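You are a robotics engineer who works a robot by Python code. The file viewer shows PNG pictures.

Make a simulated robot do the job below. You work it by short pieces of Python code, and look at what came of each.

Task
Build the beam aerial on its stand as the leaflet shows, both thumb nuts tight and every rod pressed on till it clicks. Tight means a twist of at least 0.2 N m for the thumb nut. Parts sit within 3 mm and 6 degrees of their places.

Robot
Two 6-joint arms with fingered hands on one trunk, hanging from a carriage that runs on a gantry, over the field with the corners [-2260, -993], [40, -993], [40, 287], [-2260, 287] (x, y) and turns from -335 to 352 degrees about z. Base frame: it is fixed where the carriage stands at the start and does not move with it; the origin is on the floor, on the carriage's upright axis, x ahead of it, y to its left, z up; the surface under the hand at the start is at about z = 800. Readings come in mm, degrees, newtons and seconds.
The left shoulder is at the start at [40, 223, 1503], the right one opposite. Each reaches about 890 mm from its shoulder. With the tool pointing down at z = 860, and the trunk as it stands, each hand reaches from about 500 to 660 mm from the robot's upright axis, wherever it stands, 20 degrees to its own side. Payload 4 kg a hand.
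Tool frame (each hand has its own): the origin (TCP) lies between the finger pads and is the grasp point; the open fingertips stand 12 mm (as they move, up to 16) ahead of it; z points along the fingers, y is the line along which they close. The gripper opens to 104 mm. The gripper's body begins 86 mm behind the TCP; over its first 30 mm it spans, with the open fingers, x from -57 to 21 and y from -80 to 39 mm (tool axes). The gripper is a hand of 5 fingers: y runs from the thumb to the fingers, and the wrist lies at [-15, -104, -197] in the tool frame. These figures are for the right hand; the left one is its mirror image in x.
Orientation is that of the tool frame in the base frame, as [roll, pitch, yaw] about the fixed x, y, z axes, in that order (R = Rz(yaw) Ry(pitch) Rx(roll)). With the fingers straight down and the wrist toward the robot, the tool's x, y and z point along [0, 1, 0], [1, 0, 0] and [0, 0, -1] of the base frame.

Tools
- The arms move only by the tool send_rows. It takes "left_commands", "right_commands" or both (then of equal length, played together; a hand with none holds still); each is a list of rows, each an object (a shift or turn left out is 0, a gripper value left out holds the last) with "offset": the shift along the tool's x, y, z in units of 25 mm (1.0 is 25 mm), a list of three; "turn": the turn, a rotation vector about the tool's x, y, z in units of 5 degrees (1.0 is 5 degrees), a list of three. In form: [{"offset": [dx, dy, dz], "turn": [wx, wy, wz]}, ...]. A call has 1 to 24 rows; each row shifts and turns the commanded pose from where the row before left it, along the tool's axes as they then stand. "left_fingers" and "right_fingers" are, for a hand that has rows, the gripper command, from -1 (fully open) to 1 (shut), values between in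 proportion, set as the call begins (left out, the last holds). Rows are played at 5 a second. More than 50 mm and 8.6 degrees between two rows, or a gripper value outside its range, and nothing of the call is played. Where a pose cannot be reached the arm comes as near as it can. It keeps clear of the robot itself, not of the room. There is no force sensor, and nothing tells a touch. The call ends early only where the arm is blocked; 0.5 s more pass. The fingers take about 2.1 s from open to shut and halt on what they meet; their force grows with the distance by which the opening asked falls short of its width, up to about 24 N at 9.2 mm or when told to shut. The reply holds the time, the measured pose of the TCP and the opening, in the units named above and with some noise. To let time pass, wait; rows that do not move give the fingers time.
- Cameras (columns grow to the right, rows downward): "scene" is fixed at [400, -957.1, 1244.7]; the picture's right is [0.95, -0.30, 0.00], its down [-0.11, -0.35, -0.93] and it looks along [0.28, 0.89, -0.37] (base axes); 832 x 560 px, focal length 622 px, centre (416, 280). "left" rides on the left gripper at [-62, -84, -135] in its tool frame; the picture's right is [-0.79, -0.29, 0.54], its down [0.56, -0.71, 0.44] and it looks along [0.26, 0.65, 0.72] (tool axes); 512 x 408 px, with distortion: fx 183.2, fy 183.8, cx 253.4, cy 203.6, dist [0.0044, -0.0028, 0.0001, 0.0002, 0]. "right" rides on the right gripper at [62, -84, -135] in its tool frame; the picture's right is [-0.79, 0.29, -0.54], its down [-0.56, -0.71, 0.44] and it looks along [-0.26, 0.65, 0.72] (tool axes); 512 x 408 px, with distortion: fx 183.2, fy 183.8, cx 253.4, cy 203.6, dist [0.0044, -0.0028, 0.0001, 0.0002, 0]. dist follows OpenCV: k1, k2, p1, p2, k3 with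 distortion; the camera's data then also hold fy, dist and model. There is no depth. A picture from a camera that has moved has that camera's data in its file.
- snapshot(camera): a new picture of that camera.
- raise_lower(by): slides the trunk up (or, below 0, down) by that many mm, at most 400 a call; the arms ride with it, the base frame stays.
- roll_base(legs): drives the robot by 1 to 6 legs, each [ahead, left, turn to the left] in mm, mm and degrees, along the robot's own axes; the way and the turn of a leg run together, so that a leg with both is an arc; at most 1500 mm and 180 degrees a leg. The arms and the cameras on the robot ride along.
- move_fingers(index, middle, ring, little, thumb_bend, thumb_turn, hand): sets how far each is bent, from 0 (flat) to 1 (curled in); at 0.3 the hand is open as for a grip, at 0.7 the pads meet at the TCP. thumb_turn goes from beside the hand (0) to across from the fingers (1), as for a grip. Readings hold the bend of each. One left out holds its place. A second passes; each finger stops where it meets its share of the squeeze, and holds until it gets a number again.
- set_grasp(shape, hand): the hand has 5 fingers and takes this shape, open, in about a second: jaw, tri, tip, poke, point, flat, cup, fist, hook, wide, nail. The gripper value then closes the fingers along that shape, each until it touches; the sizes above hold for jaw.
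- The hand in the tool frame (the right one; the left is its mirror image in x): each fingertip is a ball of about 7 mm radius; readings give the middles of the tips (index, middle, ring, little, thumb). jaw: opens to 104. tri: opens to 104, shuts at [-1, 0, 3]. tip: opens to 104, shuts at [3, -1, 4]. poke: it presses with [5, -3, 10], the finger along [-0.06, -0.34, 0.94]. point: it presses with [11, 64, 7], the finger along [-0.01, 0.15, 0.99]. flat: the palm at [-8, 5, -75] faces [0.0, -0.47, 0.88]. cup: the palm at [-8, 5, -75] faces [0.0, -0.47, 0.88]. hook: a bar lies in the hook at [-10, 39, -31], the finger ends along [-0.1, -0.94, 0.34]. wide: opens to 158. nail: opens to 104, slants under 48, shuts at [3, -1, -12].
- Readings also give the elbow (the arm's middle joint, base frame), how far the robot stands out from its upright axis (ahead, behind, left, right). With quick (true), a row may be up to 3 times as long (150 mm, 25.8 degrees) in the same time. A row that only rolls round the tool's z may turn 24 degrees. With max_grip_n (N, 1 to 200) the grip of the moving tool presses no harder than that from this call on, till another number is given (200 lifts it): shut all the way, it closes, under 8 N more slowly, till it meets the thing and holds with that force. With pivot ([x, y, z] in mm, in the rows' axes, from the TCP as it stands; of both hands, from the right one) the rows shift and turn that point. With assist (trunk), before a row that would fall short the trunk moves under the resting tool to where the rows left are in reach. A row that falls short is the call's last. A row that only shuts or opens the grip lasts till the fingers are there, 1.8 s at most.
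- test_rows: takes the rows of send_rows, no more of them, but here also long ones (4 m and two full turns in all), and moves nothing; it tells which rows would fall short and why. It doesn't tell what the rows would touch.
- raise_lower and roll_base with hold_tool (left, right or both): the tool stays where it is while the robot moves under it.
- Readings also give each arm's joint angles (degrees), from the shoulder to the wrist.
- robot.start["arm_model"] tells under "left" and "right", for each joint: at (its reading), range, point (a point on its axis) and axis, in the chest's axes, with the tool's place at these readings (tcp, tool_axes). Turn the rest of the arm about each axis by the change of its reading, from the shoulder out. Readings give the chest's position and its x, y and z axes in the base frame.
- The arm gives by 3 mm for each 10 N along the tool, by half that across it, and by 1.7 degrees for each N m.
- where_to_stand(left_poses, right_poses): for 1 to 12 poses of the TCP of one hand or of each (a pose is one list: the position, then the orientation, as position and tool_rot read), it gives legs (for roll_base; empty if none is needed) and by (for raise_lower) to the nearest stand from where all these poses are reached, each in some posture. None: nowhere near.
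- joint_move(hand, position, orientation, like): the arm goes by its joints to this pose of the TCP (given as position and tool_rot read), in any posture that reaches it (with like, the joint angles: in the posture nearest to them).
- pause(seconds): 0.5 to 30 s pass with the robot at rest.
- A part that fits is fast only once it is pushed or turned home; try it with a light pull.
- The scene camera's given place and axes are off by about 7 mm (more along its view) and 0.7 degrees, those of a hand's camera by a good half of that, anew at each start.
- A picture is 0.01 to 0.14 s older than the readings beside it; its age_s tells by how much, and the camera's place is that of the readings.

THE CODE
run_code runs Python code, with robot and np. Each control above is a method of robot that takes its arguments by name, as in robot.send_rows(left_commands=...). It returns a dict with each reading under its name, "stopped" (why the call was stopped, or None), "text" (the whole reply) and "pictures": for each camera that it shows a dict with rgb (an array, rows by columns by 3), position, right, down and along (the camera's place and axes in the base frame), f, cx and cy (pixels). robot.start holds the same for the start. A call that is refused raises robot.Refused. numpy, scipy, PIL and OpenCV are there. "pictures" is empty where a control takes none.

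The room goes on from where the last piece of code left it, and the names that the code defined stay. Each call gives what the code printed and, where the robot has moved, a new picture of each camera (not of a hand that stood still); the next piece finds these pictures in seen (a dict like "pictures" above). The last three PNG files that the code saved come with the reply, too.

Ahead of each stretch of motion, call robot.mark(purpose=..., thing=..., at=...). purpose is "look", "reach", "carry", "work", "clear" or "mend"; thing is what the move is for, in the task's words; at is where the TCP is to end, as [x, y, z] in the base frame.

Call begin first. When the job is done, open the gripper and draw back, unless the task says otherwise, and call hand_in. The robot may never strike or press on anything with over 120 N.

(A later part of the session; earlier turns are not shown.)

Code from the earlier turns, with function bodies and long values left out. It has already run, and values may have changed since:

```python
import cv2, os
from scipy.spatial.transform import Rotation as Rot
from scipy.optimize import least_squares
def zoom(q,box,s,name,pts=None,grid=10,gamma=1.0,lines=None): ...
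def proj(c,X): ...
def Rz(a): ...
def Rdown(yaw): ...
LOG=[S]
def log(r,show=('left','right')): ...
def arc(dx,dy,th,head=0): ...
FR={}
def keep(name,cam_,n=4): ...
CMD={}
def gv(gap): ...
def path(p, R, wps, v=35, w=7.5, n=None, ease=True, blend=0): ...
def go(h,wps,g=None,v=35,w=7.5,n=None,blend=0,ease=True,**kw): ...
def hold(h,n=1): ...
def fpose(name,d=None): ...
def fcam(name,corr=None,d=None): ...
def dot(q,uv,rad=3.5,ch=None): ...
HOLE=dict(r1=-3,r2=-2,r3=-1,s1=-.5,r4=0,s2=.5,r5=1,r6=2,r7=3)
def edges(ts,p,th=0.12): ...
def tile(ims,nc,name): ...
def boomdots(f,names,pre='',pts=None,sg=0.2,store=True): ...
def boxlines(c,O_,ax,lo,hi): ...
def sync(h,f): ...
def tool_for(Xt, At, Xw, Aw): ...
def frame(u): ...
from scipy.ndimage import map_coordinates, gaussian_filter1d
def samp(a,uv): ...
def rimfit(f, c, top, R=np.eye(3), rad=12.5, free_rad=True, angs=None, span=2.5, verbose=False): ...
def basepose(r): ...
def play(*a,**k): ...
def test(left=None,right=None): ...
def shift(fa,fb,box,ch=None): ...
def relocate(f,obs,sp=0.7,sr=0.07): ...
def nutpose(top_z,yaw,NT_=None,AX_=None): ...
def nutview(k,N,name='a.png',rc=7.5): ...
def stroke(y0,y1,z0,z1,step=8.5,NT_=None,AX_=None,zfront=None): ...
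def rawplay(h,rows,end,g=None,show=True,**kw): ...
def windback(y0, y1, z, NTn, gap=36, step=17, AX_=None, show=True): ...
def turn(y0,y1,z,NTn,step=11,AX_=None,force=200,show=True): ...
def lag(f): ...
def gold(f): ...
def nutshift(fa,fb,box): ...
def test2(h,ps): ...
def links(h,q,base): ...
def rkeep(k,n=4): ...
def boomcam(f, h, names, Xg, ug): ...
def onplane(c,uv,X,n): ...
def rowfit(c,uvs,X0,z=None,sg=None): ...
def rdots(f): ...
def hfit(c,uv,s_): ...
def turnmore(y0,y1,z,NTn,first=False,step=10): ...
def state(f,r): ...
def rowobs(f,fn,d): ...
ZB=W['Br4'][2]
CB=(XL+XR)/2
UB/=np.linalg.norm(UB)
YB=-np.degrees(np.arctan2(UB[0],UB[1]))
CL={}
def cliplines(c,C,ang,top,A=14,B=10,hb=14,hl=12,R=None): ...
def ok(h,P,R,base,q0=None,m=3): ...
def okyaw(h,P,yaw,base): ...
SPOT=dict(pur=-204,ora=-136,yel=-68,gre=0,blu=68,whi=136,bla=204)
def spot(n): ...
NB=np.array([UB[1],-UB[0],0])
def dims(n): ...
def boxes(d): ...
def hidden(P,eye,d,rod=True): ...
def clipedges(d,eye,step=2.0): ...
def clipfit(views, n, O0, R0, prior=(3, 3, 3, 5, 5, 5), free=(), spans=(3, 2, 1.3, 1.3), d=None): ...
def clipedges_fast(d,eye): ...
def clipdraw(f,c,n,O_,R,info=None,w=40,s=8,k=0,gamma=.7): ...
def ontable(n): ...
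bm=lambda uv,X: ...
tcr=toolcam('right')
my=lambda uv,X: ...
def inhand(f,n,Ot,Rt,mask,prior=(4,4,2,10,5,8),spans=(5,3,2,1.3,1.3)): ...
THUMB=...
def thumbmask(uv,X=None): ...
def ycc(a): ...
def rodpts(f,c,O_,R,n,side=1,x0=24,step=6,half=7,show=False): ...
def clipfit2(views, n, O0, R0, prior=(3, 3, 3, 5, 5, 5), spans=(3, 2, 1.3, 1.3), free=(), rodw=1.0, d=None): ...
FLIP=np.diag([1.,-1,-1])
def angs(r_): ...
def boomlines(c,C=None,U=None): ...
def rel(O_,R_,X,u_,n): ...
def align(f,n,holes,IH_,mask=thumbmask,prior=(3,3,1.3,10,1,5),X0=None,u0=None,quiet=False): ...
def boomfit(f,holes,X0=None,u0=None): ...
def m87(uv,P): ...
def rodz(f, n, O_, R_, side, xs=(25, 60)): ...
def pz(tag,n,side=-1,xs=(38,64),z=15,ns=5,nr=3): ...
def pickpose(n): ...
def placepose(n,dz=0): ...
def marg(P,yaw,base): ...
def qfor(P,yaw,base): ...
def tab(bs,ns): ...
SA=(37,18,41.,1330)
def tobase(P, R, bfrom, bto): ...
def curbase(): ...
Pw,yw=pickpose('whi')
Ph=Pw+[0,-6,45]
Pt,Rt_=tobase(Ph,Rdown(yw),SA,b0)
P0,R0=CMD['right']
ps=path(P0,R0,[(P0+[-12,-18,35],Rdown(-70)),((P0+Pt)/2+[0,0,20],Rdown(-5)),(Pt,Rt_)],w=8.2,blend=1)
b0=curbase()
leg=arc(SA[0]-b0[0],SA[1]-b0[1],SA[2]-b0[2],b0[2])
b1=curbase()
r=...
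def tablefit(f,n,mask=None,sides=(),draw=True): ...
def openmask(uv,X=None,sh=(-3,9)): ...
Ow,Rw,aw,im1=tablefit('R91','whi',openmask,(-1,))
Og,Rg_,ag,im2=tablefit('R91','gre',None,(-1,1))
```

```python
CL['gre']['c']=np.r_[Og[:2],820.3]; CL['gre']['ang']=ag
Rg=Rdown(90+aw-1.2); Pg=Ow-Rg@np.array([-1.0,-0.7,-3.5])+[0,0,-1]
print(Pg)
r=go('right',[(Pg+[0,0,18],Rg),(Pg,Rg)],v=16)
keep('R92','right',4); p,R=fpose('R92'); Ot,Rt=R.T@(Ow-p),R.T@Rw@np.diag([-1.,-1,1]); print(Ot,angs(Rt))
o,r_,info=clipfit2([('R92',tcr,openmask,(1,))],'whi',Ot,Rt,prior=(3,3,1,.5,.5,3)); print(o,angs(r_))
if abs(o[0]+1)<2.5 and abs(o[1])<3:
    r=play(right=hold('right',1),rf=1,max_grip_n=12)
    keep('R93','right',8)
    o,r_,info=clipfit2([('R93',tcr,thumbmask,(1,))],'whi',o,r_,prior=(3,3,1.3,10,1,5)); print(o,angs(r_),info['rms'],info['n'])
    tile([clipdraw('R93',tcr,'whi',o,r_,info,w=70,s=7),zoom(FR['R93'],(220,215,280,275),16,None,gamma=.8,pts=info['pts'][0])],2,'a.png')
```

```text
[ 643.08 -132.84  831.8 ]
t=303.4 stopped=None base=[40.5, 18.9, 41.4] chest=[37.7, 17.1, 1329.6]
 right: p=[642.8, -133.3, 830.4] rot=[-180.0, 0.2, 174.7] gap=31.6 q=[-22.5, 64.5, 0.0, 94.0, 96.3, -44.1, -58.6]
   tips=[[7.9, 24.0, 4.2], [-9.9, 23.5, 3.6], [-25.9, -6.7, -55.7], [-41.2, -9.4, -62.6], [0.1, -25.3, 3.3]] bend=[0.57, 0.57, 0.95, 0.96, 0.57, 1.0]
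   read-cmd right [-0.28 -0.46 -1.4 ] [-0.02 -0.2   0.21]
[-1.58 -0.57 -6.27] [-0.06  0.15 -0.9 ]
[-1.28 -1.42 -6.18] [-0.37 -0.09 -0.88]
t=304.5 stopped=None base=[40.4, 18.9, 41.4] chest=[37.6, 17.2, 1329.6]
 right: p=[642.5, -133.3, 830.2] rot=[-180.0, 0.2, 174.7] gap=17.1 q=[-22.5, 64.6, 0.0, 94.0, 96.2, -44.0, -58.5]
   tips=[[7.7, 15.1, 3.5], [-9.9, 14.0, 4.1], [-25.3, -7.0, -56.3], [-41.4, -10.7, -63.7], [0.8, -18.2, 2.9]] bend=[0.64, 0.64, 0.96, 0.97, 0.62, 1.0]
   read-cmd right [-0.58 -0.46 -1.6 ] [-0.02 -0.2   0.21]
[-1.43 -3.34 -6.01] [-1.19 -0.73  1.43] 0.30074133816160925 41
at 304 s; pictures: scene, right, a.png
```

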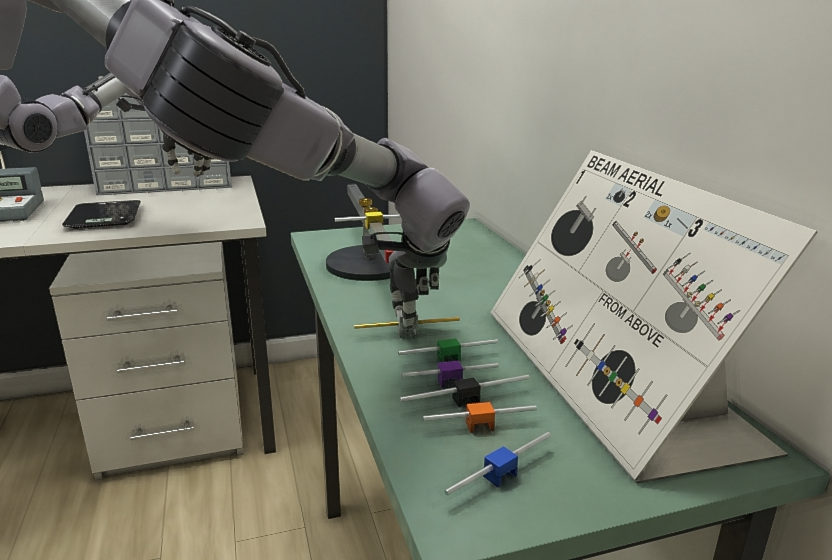

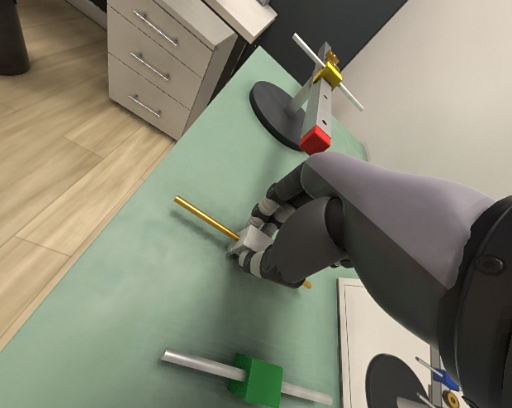

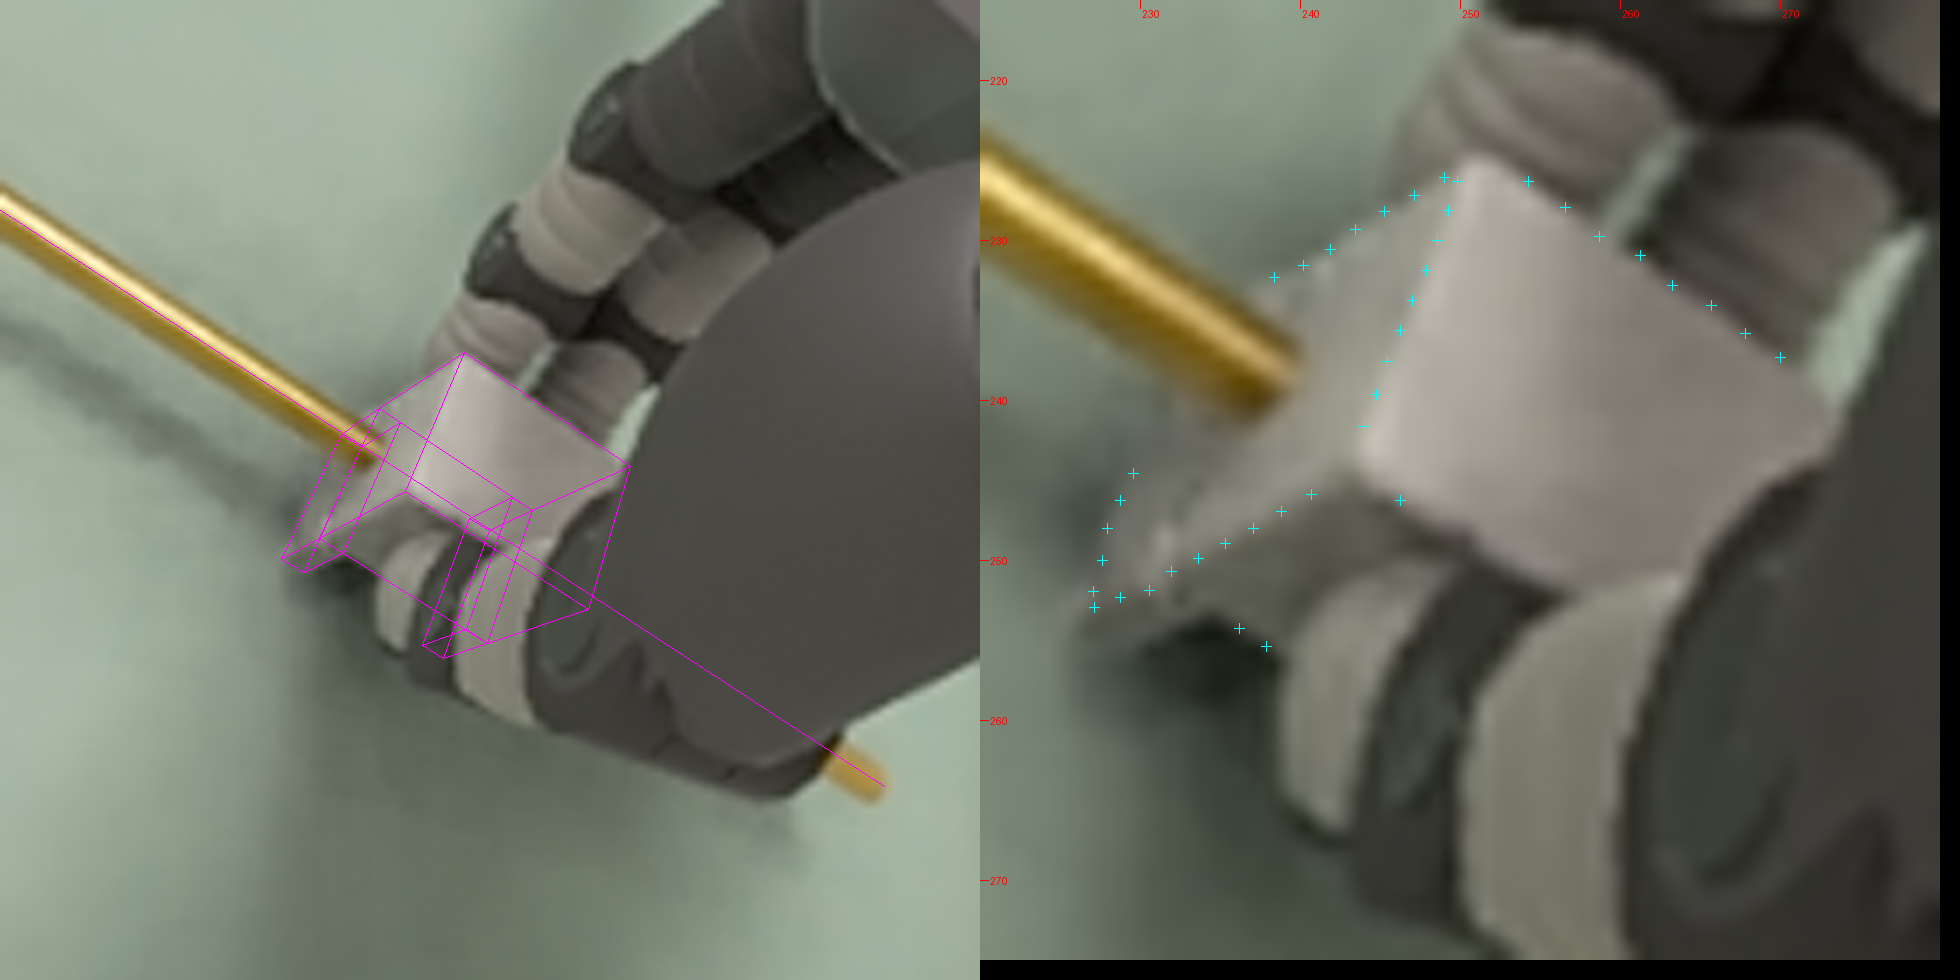

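```python
IH=(o,r_)
CB=CB+0.6*NB   # the scene pictures put the holes 0.6 mm further out
def hoverpose(n,IH_,dz):
    d=dims(n); Aw=Rz(YB+180)
    return tool_for(IH_[0],IH_[1],spot(n)+[0,0,d['hb']+d['hl']+dz],Aw)
Ph,Rh=hoverpose('whi',IH,5.5); print(Ph,Rot.from_matrix(Rh).as_euler('xyz',degrees=True))
P0,R0=CMD['right']
robot.mark(purpose='carry',thing='white rod clip',at=[float(x) for x in Ph-[0,0,17.7]])
ps=path(P0,R0,[(P0+[0,0,10],None)],n=1,ease=False)
ps+=path(P0+[0,0,10],R0,[(np.array([643,-134,945.]),None),(np.array([645,-80,990.]),None),(Ph+[-2,-40,40],Rh),(Ph+[0,0,16],Rh),(Ph,Rh)],v=42,blend=0.6)
print(len(ps),test(right=ps)); print(np.array([p for p,R in ps]))
r=play(right=ps)
keep('R94','right',10); keep('sc94','scene',10)
tile([zoom(FR['R94'],(150,140,330,408),4,None,gamma=.7),zoom(FR['sc94'],(300,150,420,270),8,None,gamma=.6)],2,'a.png')
```

```text
[664.66 314.48 945.56] [-178.82   -0.74  177.6 ]
17 right hand would fall short: row 3, 4, 5 (row 3: the arm can't take that pose from this posture; short by 7.0 mm and 0.0 degrees; another posture of the arm reaches the last pose; with assist the robot looks for a place from which the rows are in reach)
[[ 643.08 -132.84  841.8 ]
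 [ 643.06 -133.09  863.72]
 [ 643.03 -133.53  903.58]
 [ 643.19 -128.94  942.75]
 [ 644.18 -102.06  971.61]
 [ 645.68  -66.72  988.76]
 [ 647.64  -26.96  989.34]
 [ 649.63   12.85  988.84]
 [ 651.61   52.66  988.34]
 [ 653.59   92.47  987.84]
 [ 655.58  132.27  987.34]
 [ 657.56  172.08  986.84]
 [ 659.54  211.89  986.34]
 [ 661.53  251.69  985.8 ]
 [ 663.44  289.97  975.96]
 [ 664.58  312.9   957.14]
 [ 664.66  314.48  945.56]]
NOT PLAYED: right hand would fall short: row 3, 4, 5 (row 3: the arm can't take that pose from this posture; short by 7.0 mm and 0.0 degrees; another posture of the arm reaches the last pose; with assist the robot looks for a place from which the rows are in reach)
right fingertips at the last pose, as now bent (base frame): [[658.0, 331.0, 941.0], [675.0, 329.0, 941.0], [691.0, 309.0, 1002.0], [707.0, 305.0, 1009.0], [663.0, 297.0, 943.0]]
Traceback (most recent call last):
  File "code108", line 12, in <module>
    r=play(right=ps)
  File "code33", line 6, in play
    if r is None: raise RuntimeError('not played')
                  ^^^^^^^^^^^^^^^^^^^^^^^^^^^^^^^^
RuntimeError: not played
at 304 s; pictures: scene
```

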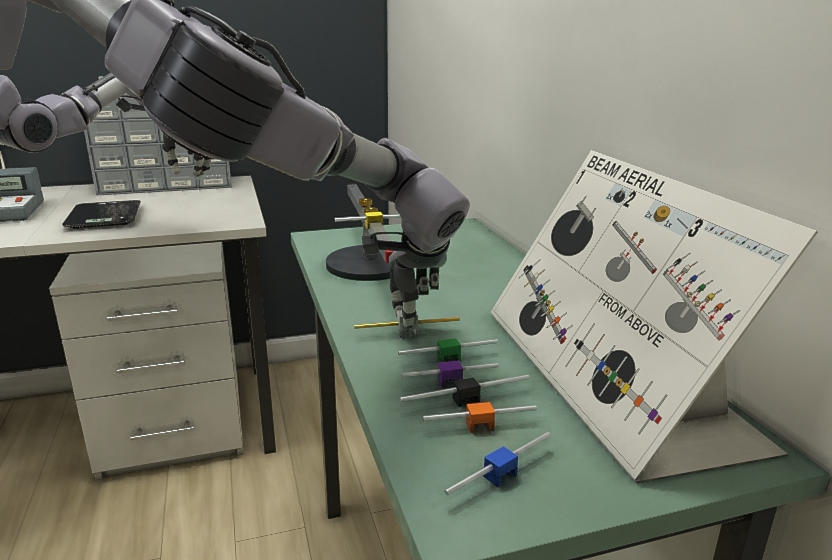

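```python
b=curbase()
for yaw in (86,70,55):
  for z in (900,945,985):
    print('yaw',yaw,'z',z)
    for x in (645,675,705):
        s=f'  x{x}: '
        for y in (-390,-330,-280,-225,-180,-135,-90,-45,0,50):
            q,e=qfor(np.array([x,y,z]),yaw,b); s+=(f'{q[0]:4.0f}/{q[1]:3.0f}/{q[5]:4.0f} ' if e<.5 else '     --       ')
        print(s)
```

```text
yaw 86 z 900
  x645:      --            --            --            --            --            --        -25/ 76/ -40  -12/ 61/ -55   -3/ 49/ -66    5/ 37/ -76 
  x675:  -31/ 81/ -71      --            --            --        -37/ 92/ -37  -24/ 79/ -42  -13/ 67/ -52   -4/ 56/ -62    3/ 46/ -70   11/ 36/ -77 
  x705:    1/ 71/ -84  -22/ 79/ -67  -26/ 82/ -58  -24/ 81/ -52  -18/ 76/ -52  -11/ 69/ -56   -3/ 61/ -62    4/ 52/ -68   10/ 44/ -74   16/ 35/ -78 
yaw 86 z 945
  x645:      --            --            --            --            --            --            --        -17/ 74/ -47   -3/ 56/ -65    6/ 41/ -78 
  x675:      --            --            --            --            --            --        -22/ 83/ -42   -6/ 65/ -59    3/ 52/ -71   12/ 40/ -80 
  x705:  -22/ 83/ -77      --            --            --            --        -19/ 83/ -48   -7/ 70/ -58    3/ 59/ -67   10/ 49/ -75   17/ 39/ -82 
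yaw 86 z 985
  x645:      --            --            --            --            --            --            --            --         -4/ 64/ -63    8/ 46/ -80 
  x675:      --            --            --            --            --            --            --         -9/ 75/ -54    4/ 58/ -70   13/ 44/ -82 
  x705:      --            --            --            --            --            --        -11/ 81/ -52    2/ 65/ -66   11/ 53/ -77   19/ 41/ -85 
yaw 70 z 900
  x645:      --            --            --            --            --            --            --        -19/ 62/ -46   -8/ 48/ -60    1/ 35/ -71 
  x675:      --            --            --            --            --        -46/102/ -15  -24/ 72/ -36  -11/ 58/ -52   -2/ 46/ -63    6/ 35/ -71 
  x705:  -31/ 81/ -62      --            --            --        -37/ 91/ -27  -24/ 77/ -35  -13/ 65/ -47   -3/ 54/ -57    4/ 44/ -65   11/ 34/ -72 
yaw 70 z 945
  x645:      --            --            --            --            --            --            --            --         -9/ 56/ -59    2/ 39/ -74 
  x675:      --            --            --            --            --            --            --        -16/ 69/ -46   -2/ 53/ -63    7/ 39/ -75 
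  x705:      --            --            --            --            --            --        -21/ 80/ -37   -6/ 62/ -56    4/ 50/ -67   12/ 38/ -76 
yaw 70 z 985
  x645:      --            --            --            --            --            --            --            --        -11/ 66/ -55    4/ 44/ -76 
  x675:      --            --            --            --            --            --            --            --         -3/ 60/ -62    9/ 43/ -78 
  x705:      --            --            --            --            --            --            --         -8/ 71/ -52    5/ 55/ -68   14/ 41/ -79 
yaw 55 z 900
  x645:      --            --            --            --            --            --            --        -22/ 58/ -46  -10/ 43/ -60   -1/ 30/ -70 
  x675:      --            --            --            --            --            --        -30/ 72/ -31  -15/ 55/ -50   -5/ 43/ -61    4/ 31/ -70 
  x705:      --            --            --            --            --            --        -19/ 65/ -40   -8/ 52/ -53    1/ 42/ -62    8/ 31/ -69 
yaw 55 z 945
  x645:      --            --            --            --            --            --            --            --        -11/ 52/ -61    1/ 35/ -75 
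  x675:      --            --            --            --            --            --            --        -20/ 68/ -44   -5/ 50/ -63    5/ 35/ -75 
  x705:      --            --            --            --            --            --            --        -10/ 62/ -52    1/ 48/ -65   10/ 35/ -74 
yaw 55 z 985
  x645:      --            --            --            --            --            --            --            --        -13/ 62/ -58    3/ 39/ -79 
  x675:      --            --            --            --            --            --            --            --         -5/ 57/ -63    7/ 39/ -79 
  x705:      --            --            --            --            --            --            --        -15/ 74/ -45    1/ 53/ -67   12/ 38/ -78
at 304 s; pictures: none, as the robot has not moved
```

```python
P0,R0=CMD['right']
ps=path(P0,R0,[(P0+[1,0,10],None)],n=1,ease=False)
ps+=path(P0+[1,0,10],R0,[(np.array([668,-124,878.]),None),(np.array([698,-98,928.]),None),(np.array([692,-55,972.]),None),(np.array([662,60,986.]),Rh),(Ph+[-2,-40,38],Rh),(Ph+[0,0,16],Rh),(Ph,Rh)],v=40,blend=0.6)
print(len(ps),test(right=ps)); print(np.array([p for p,R in ps]))
r=play(right=ps)
keep('R94','right',10); keep('sc94','scene',10)
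tile([zoom(FR['R94'],(150,140,330,408),4,None,gamma=.7),zoom(FR['sc94'],(300,150,420,270),8,None,gamma=.6)],2,'a.png')
```

```text
17 every row is in reach
[[ 644.08 -132.84  841.8 ]
 [ 655.43 -128.64  858.98]
 [ 675.04 -117.65  889.81]
 [ 692.   -101.49  919.91]
 [ 695.14  -77.51  948.96]
 [ 689.71  -47.25  970.97]
 [ 680.48  -10.84  977.38]
 [ 670.9    25.88  981.85]
 [ 663.24   63.09  985.34]
 [ 662.13  101.25  985.53]
 [ 662.25  139.46  985.1 ]
 [ 662.36  177.66  984.66]
 [ 662.48  215.87  984.23]
 [ 662.61  254.07  983.7 ]
 [ 663.5   290.85  974.36]
 [ 664.6   313.16  956.73]
 [ 664.66  314.48  945.56]]
t=308.5 stopped=None base=[40.4, 18.9, 41.4] chest=[37.6, 17.2, 1329.6]
 right: p=[665.0, 316.8, 944.5] rot=[-178.8, -0.8, 177.7] gap=14.9 q=[43.5, -0.3, 0.0, 64.8, 25.3, -82.9, -43.3]
   tips=[[7.0, 13.9, 4.2], [-9.9, 14.0, 4.1], [-26.4, -3.1, -65.9], [-42.3, -6.8, -70.9], [0.8, -18.2, 2.9]] bend=[0.64, 0.65, 1.0, 1.0, 0.63, 1.0]
   read-cmd right [ 0.34  2.32 -1.06] [-0.02  0.06  0.1 ]
at 309 s; pictures: scene, right, a.png
```

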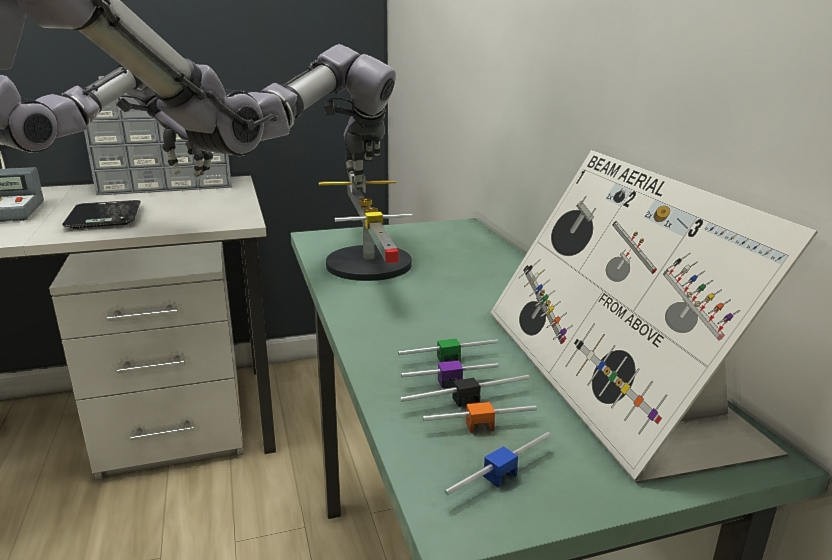

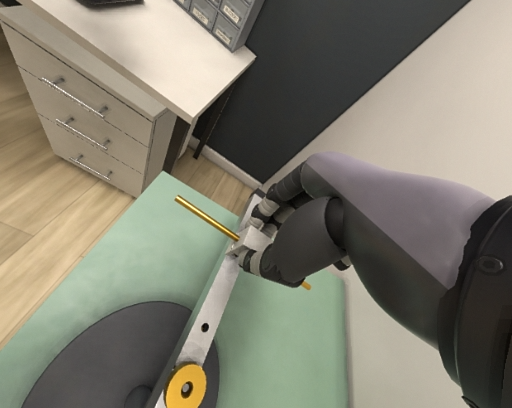

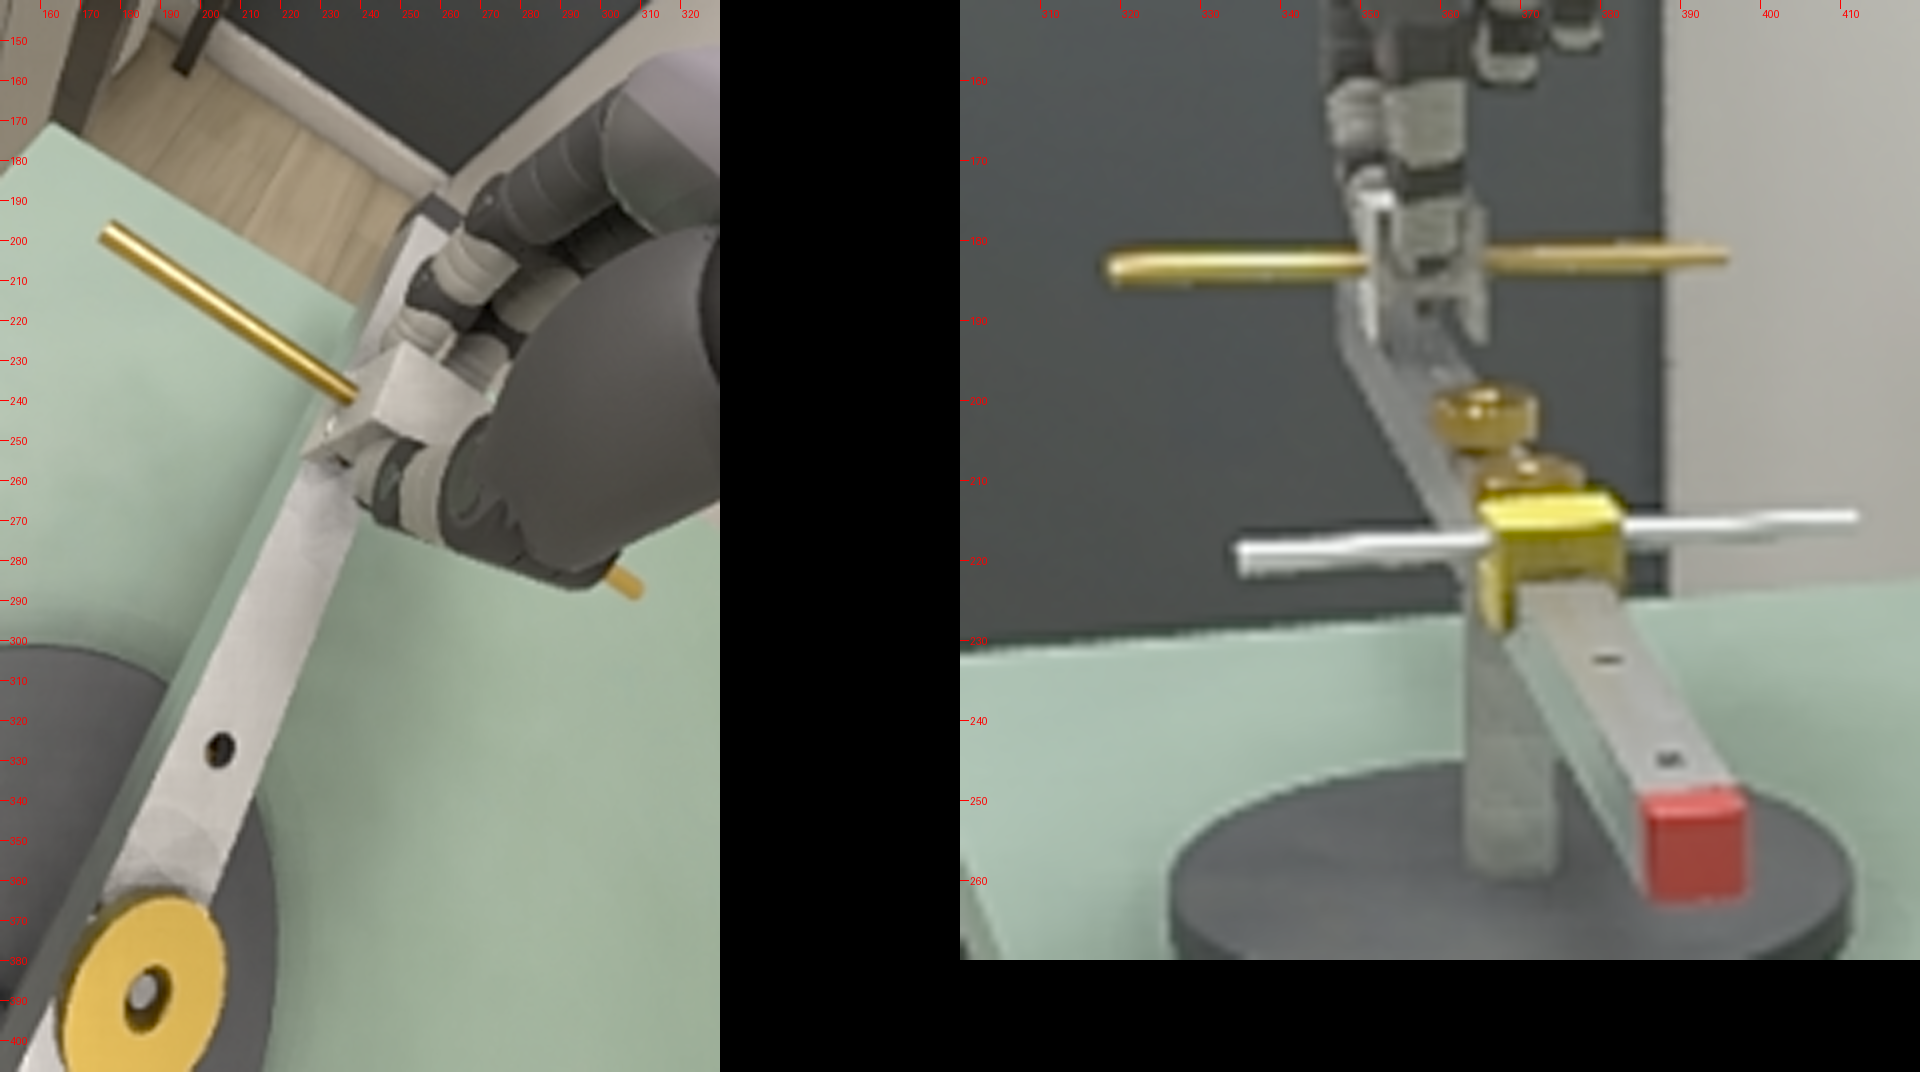

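```python
HAND=np.array([(243,228),(249,206),(262,190),(270,178),(300,160),(312,148),(420,150),(512,190),(512,408),(450,408),(400,330),(345,270),(305,292),(285,292),(236,268),(222,256),(226,236)],np.float32)
def handmask(uv): return np.array([cv2.pointPolygonTest(HAND,(float(u),float(v)),True)>=-2.5 for u,v in uv])
PLACED=['yel']
def boomfit2(f,holes,X0=None,u0=None,zs=0.7,mask=handmask,srange=(-225,225),skip=()):
    c=fcam(f); X0=CB if X0 is None else X0; u0=UB if u0 is None else u0; a=FR[f]['f32']
    v=np.r_[X0,np.arctan2(u0[0],u0[1]),0.,0.]
    def mk(v):
        u_=np.array([np.sin(v[3]),np.cos(v[3]),v[4]]); N=np.array([np.cos(v[3]),-np.sin(v[3]),0]); return v[:3],u_,N
    sg=np.sign((c['p']-X0)@NB)
    S=np.array([s for s in np.arange(srange[0],srange[1],2.5)])
    E=np.array([(s,e,z) for s in S for e,z in[(-1,0),(1,0)]])
    def pts(v,E):
        X,u_,N=mk(v); return X+E[:,:1]*u_+E[:,1:2]*(10+v[5])*N+E[:,2:]*np.array([0,0,1.])
    # drop points hidden by nuts, placed clips
    P=pts(v,E); keepi=np.ones(len(E),bool)
    obst=[(k,13.2,14.5,13.2) for k in(-34,34)]+[(SPOT[n],12,dims(n)['hb']+3,15.5) for n in list(PLACED)+list(skip)]
    for s0,hs,hz,hn in obst:
        for t in np.linspace(0,1,12):
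            Q=P+(c['p']-P)*(t*hz/(c['p'][2]-ZB)); d=Q-X0
            keepi&=~((np.abs(d@UB-s0)<hs+2)&(np.abs(d@NB)<hn+2))
    E=E[keepi]
    for span in (4,2,1.3):
        P=pts(v,E); Y=(P-c['p'])@c['R']; uv=proj(c,P); t=proj(c,P+UB*.1)-uv; t/=np.linalg.norm(t,axis=1)[:,None]; nr=np.c_[-t[:,1],t[:,0]]
        vis=(Y[:,2]>30)&(uv[:,0]>6)&(uv[:,1]>6)&(uv[:,0]<a.shape[1]-6)&(uv[:,1]<a.shape[0]-6)
        if mask is not None: vis&=~mask(uv)
        idx=np.where(vis)[0]; ts=np.arange(-span-.5,span+.51,.1); q=uv[idx,None,:]+ts[None,:,None]*nr[idx,None,:]
        pr=np.stack([np.sqrt(np.clip(map_coordinates(a[...,k_],[q[...,1]-.5,q[...,0]-.5],order=1,mode='nearest'),0,None)) for k_ in range(3)],-1)
        g=np.linalg.norm(np.gradient(gaussian_filter1d(pr,4,axis=1),axis=1),axis=2)*np.exp(-.5*(ts/(1.5*span))**2)
        kk=g[:,5:-5].argmax(1)+5; st=g[np.arange(len(idx)),kk]; good=(kk>5)&(kk<len(ts)-6)&(st>0.02)
        m=uv[idx[good]]+ts[kk[good],None]*nr[idx[good]]; nn=nr[idx[good]]; EE=E[idx[good]]; w=np.clip(st[good]/0.1,0.3,1)
        X,u_,N=mk(v); obs={}
        for k in holes:
            P=X+u_*68*HOLE[k]; uv=proj(c,P); rad=max(2.3,1.6*np.linalg.norm(proj(c,P+3*NB)-uv),1.4*np.linalg.norm(proj(c,P+3*UB)-uv)); obs[k]=dot(FR[f],uv,rad)
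        def res(v):
            X,u_,N=mk(v)
            return np.concatenate([w*((proj(c,pts(v,EE))-m)*nn).sum(1)/0.6]+[(proj(c,X+u_*68*HOLE[k])-o_)/0.15 for k,o_ in obs.items()]+[[v[4]/0.002,(v[2]-ZB)/zs,v[5]/0.3,(X-X0)@UB/5]])
        s=least_squares(res,v,loss='cauchy',f_scale=2); v=s.x
    X,u_,N=mk(v)
    return X,u_,dict(m=m,obs=obs,w=v[5],rms=np.sqrt(np.mean(np.minimum(s.fun[:len(m)]**2,9)))*.6,hres=s.fun[len(m):-4]*.15)
def align(f,n,holes,IH_,mask=thumbmask,prior=(2,2,1,10,1.5,5),sides=(1,),draw=True):
    c=fcam(f); p,R=fpose(f)
    X,u_,bi=boomfit2(f,holes,skip=(n,))
    o2,r2,info=clipfit2([(f,tcr,mask,sides)],n,IH_[0],IH_[1],prior=prior)
    O_=p+R@o2; R_=R@r2; q=rel(O_,R_,X,u_,n)
    print(f,'pose-cmd',p-CMD['right'][0],'boom',(X-CB)@np.c_[NB,UB,[0,0,1]],round(np.degrees(np.arctan2(-u_[0],u_[1])),2),'w',round(bi['w'],2),'rms',round(bi['rms'],2),len(bi['m']),'holes',bi['hres'])
    print('  in hand',o2,angs(r2),'rms',round(info['rms'],2),info['n'],len(info['rod']),'\n  ',q)
    if draw:
        tile([zoom(FR[f],(160,160,300,408),4,None,gamma=.7,pts=list(bi['m'])+list(bi['obs'].values())),clipdraw(f,tcr,n,o2,r2,info,w=45,s=11)],2,'b.png')
    return dict(q,X=X,u=u_,o=o2,r=r2,O=O_,R=R_,info=info,bi=bi)
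PLACED=[]
for f in ['R84','R85']: A=align(f,'yel',['r4'],(np.array([-.4,-1.36,.81]),Rot.from_rotvec(np.radians([.73,.13,-1.18])).as_matrix()@FLIP),draw=False)
PLACED=['yel']
A=align('R94','whi',['r5'],IH)
```

```text
R84 pose-cmd [ -12.75 -208.69   -0.79] boom [0.76 0.41 0.01] -3.75 w 0.03 rms 0.24 95 holes [0.23 0.05]
  in hand [-0.57 -1.37  0.87] [ 1.76 -0.   -1.29] rms 0.32 42 7 
   {'top': array([-1.79, -0.94, 33.55]), 'foot': array([-1.95, -0.51,  7.76]), 'ang': array([0.96, 0.35, 0.  ])}
R85 pose-cmd [ -10.82 -208.31   -8.58] boom [0.96 0.37 0.01] -3.77 w 0.04 rms 0.26 78 holes [0.2  0.05]
  in hand [-0.57 -1.46  0.99] [ 2.01  0.22 -1.19] rms 0.34 43 7 
   {'top': array([-0.05, -0.3 , 25.65]), 'foot': array([-0.04,  0.25, -0.15]), 'ang': array([ 1.22, -0.02, -0.04])}
R94 pose-cmd [ 0.92  0.56 -1.  ] boom [-0.72 -1.35  0.01] -3.73 w 0.02 rms 0.2 67 holes [-0.01 -0.01]
  in hand [-1.35 -3.91 -5.83] [-0.81 -0.56  2.32] rms 0.24 42 9 
   {'top': array([ 1.75,  1.4 , 40.12]), 'foot': array([1.68, 1.15, 4.33]), 'ang': array([-0.41,  0.12, -0.97])}
at 309 s; pictures: b.png
```

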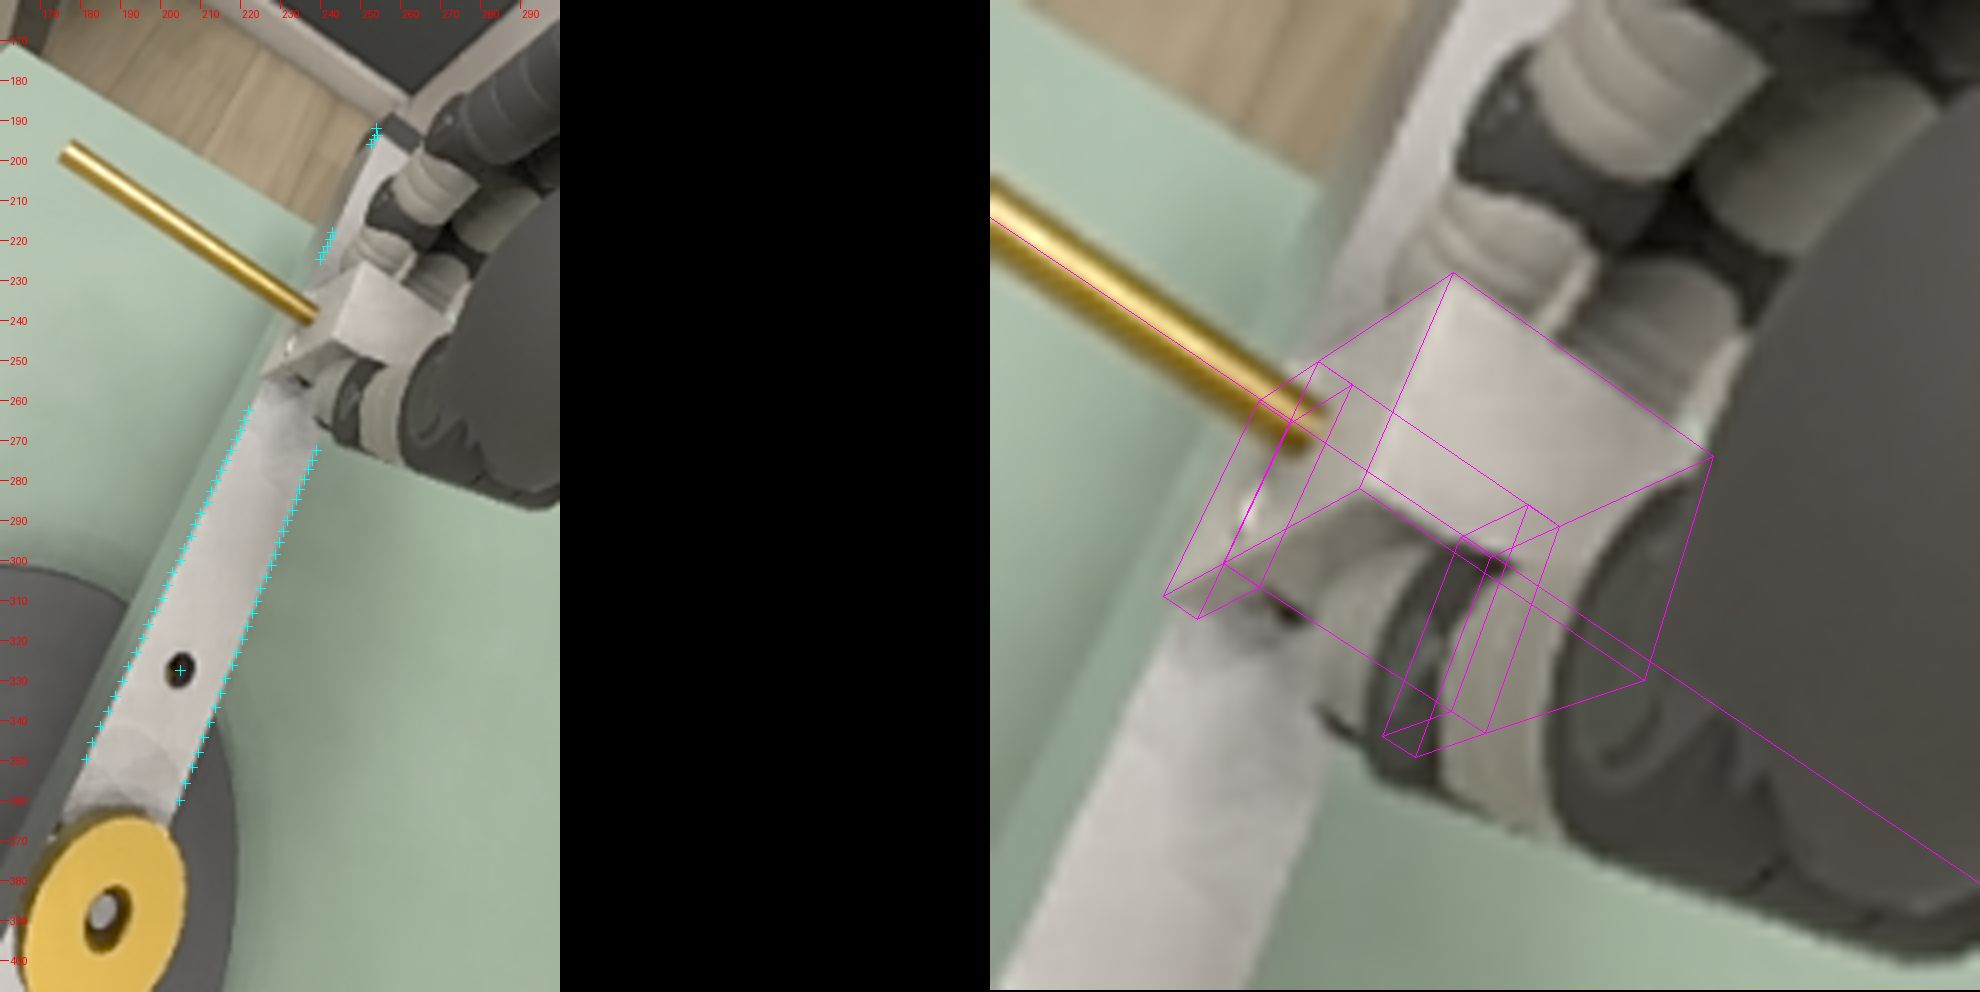

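```python
def correct(A,n,zfoot,k=1.0,rot=(0,0,1),nrows=3):
    P0,R0=CMD['right']; F=A['O']-A['R'][:,2]*(dims(n)['hb']+dims(n)['hl']); B=np.c_[NB,UB,[0,0,1.]]
    dR=Rot.from_rotvec(-B@np.radians(A['ang']*np.array(rot))).as_matrix()
    d=B@np.array([-k*A['foot'][0],-k*A['foot'][1],zfoot-A['foot'][2]])
    Pn=P0+(np.eye(3)-dR)@(F-P0)+d
    return Pn,dR@R0
Pn,Rn=correct(A,'whi',0.8); print(Pn-CMD['right'][0])
r=go('right',[(Pn,Rn)],n=3)
keep('R95','right',10); keep('sc95','scene',6)
A=align('R95','whi',['r5'],(A['o'],A['r']),draw=False)
tile([zoom(FR['R95'],(210,220,280,290),12,None,gamma=.8),zoom(FR['sc95'],(338,170,378,210),21,None,gamma=.7,lines=boomlines(fcam('sc95')))],2,'a.png')
```

```text
[-1.81 -1.07 -3.53]
t=309.6 stopped=None base=[40.4, 18.9, 41.4] chest=[37.6, 17.2, 1329.6]
 right: p=[661.6, 314.3, 942.2] rot=[-178.7, -0.7, 178.5] gap=14.9 q=[43.0, -0.4, 0.0, 65.1, 25.6, -83.0, -44.2]
   tips=[[7.0, 13.9, 4.2], [-9.9, 14.0, 4.1], [-26.4, -3.1, -65.9], [-42.3, -6.8, -70.9], [0.8, -18.2, 2.9]] bend=[0.64, 0.65, 1.0, 1.0, 0.63, 1.0]
   read-cmd right [-1.26  0.89  0.17] [-0.12 -0.04 -0.06]
R95 pose-cmd [-0.71  0.59 -0.72] boom [-0.53 -1.57  0.01] -3.75 w 0.02 rms 0.14 56 holes [0.01 0.  ]
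  in hand [-1.33 -3.85 -5.84] [-0.3  -0.37  2.31] rms 0.24 42 9 
   {'top': array([-1.81,  0.44, 36.9 ]), 'foot': array([-1.96, -0.13,  1.1 ]), 'ang': array([-0.92,  0.24, -0.01])}
at 310 s; pictures: scene, right, a.png
```

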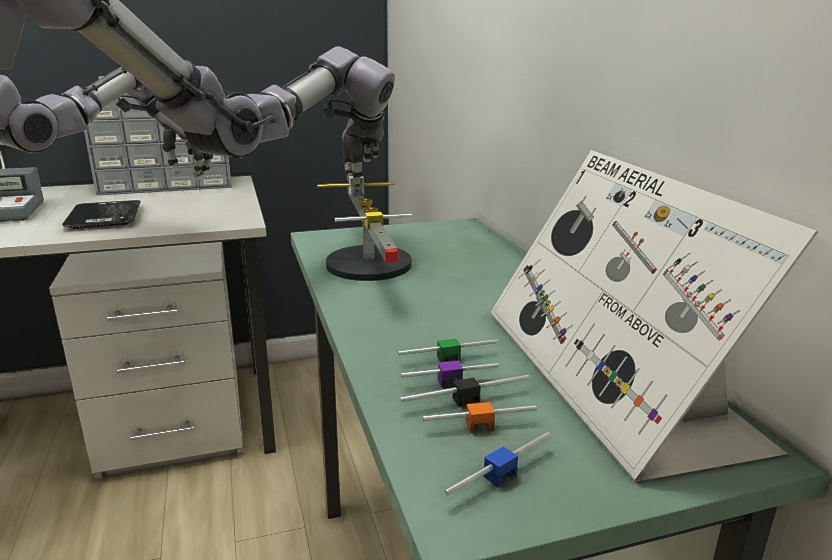

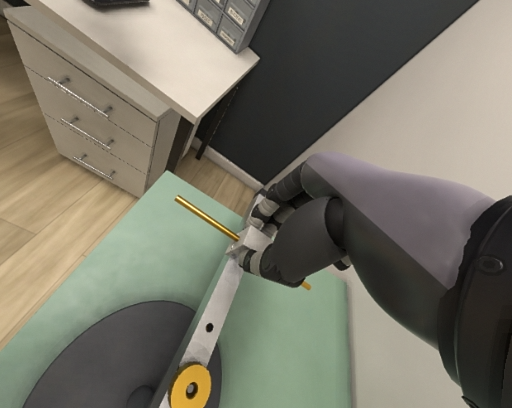

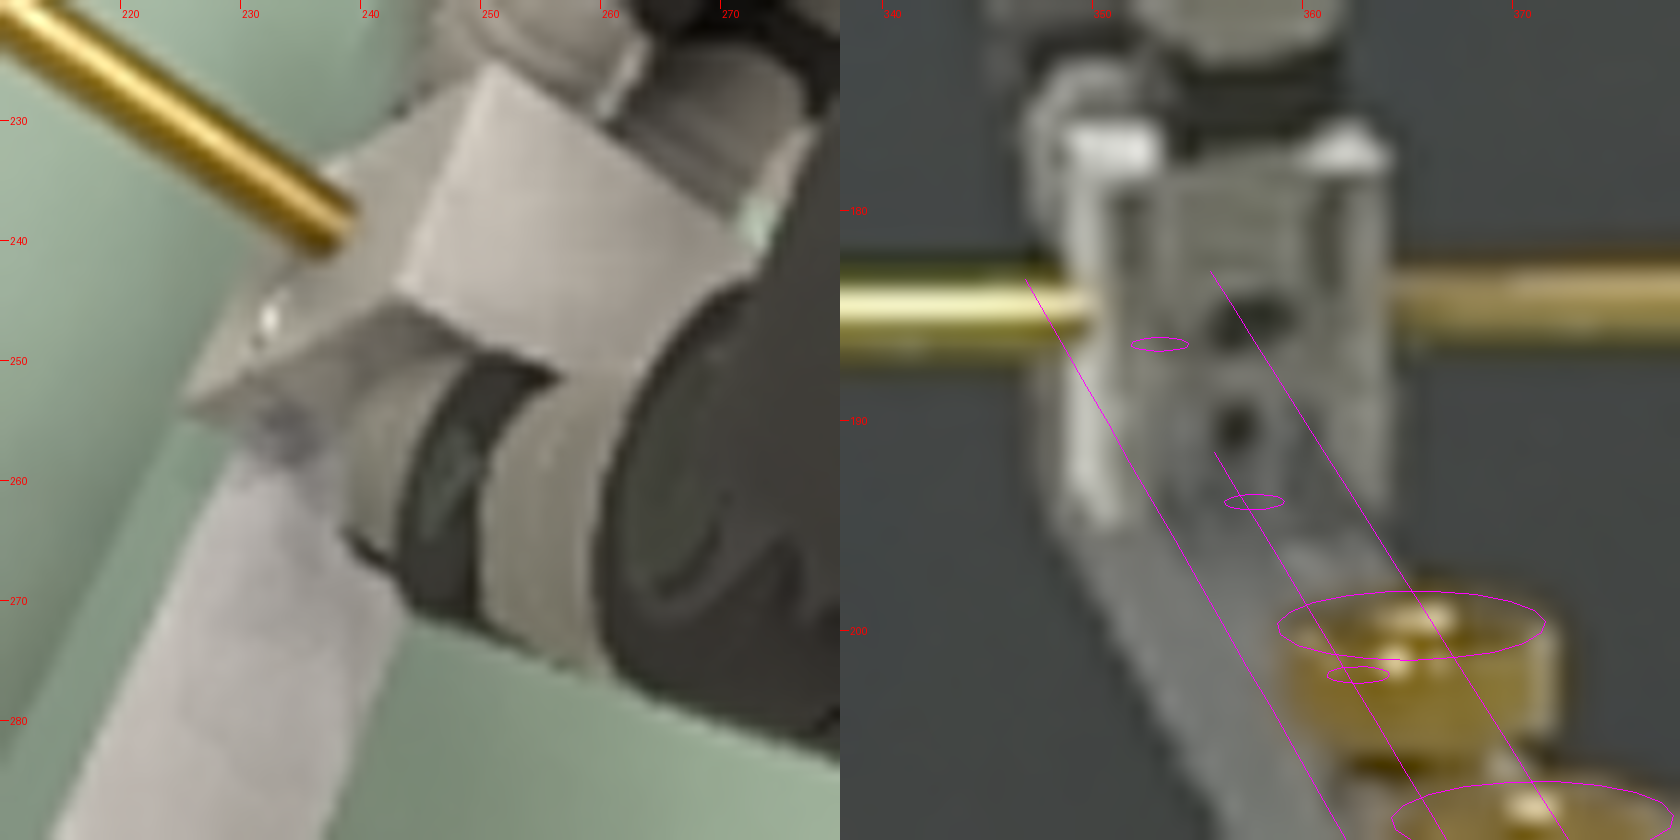

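```python
P0,R0=CMD['right']
r=go('right',[(P0+1.15*NB+[0,0,-0.5],None)],n=2)
keep('R96','right',10); keep('sc96','scene',6)
A=align('R96','whi',['r5'],(A['o'],A['r']),draw=False)
tile([zoom(FR['R96'],(210,220,280,290),12,None,gamma=.8),zoom(FR['sc96'],(338,170,378,210),21,None,gamma=.7,lines=boomlines(fcam('sc96')))],2,'a.png')
```

```text
t=310.1 stopped=None base=[40.4, 18.9, 41.4] chest=[37.6, 17.2, 1329.6]
 right: p=[662.8, 314.4, 940.5] rot=[-178.7, -0.7, 178.5] gap=14.9 q=[43.1, -0.3, 0.0, 64.9, 25.7, -82.9, -44.2]
   tips=[[7.0, 13.9, 4.2], [-9.9, 14.0, 4.1], [-26.4, -3.1, -65.9], [-42.3, -6.8, -70.9], [0.8, -18.2, 2.9]] bend=[0.64, 0.65, 1.0, 1.0, 0.63, 1.0]
   read-cmd right [-1.2   1.06 -1.03] [-0.12 -0.04 -0.06]
R96 pose-cmd [-0.88  0.27 -1.01] boom [-0.57 -1.74  0.  ] -3.75 w 0.01 rms 0.12 56 holes [-0.02 -0.01]
  in hand [-1.32 -3.86 -5.83] [-0.32 -0.3   2.3 ] rms 0.25 41 9 
   {'top': array([-0.78,  0.26, 36.1 ]), 'foot': array([-0.98, -0.29,  0.31]), 'ang': array([-0.88,  0.31, -0.03])}
at 310 s; pictures: scene, a.png
```

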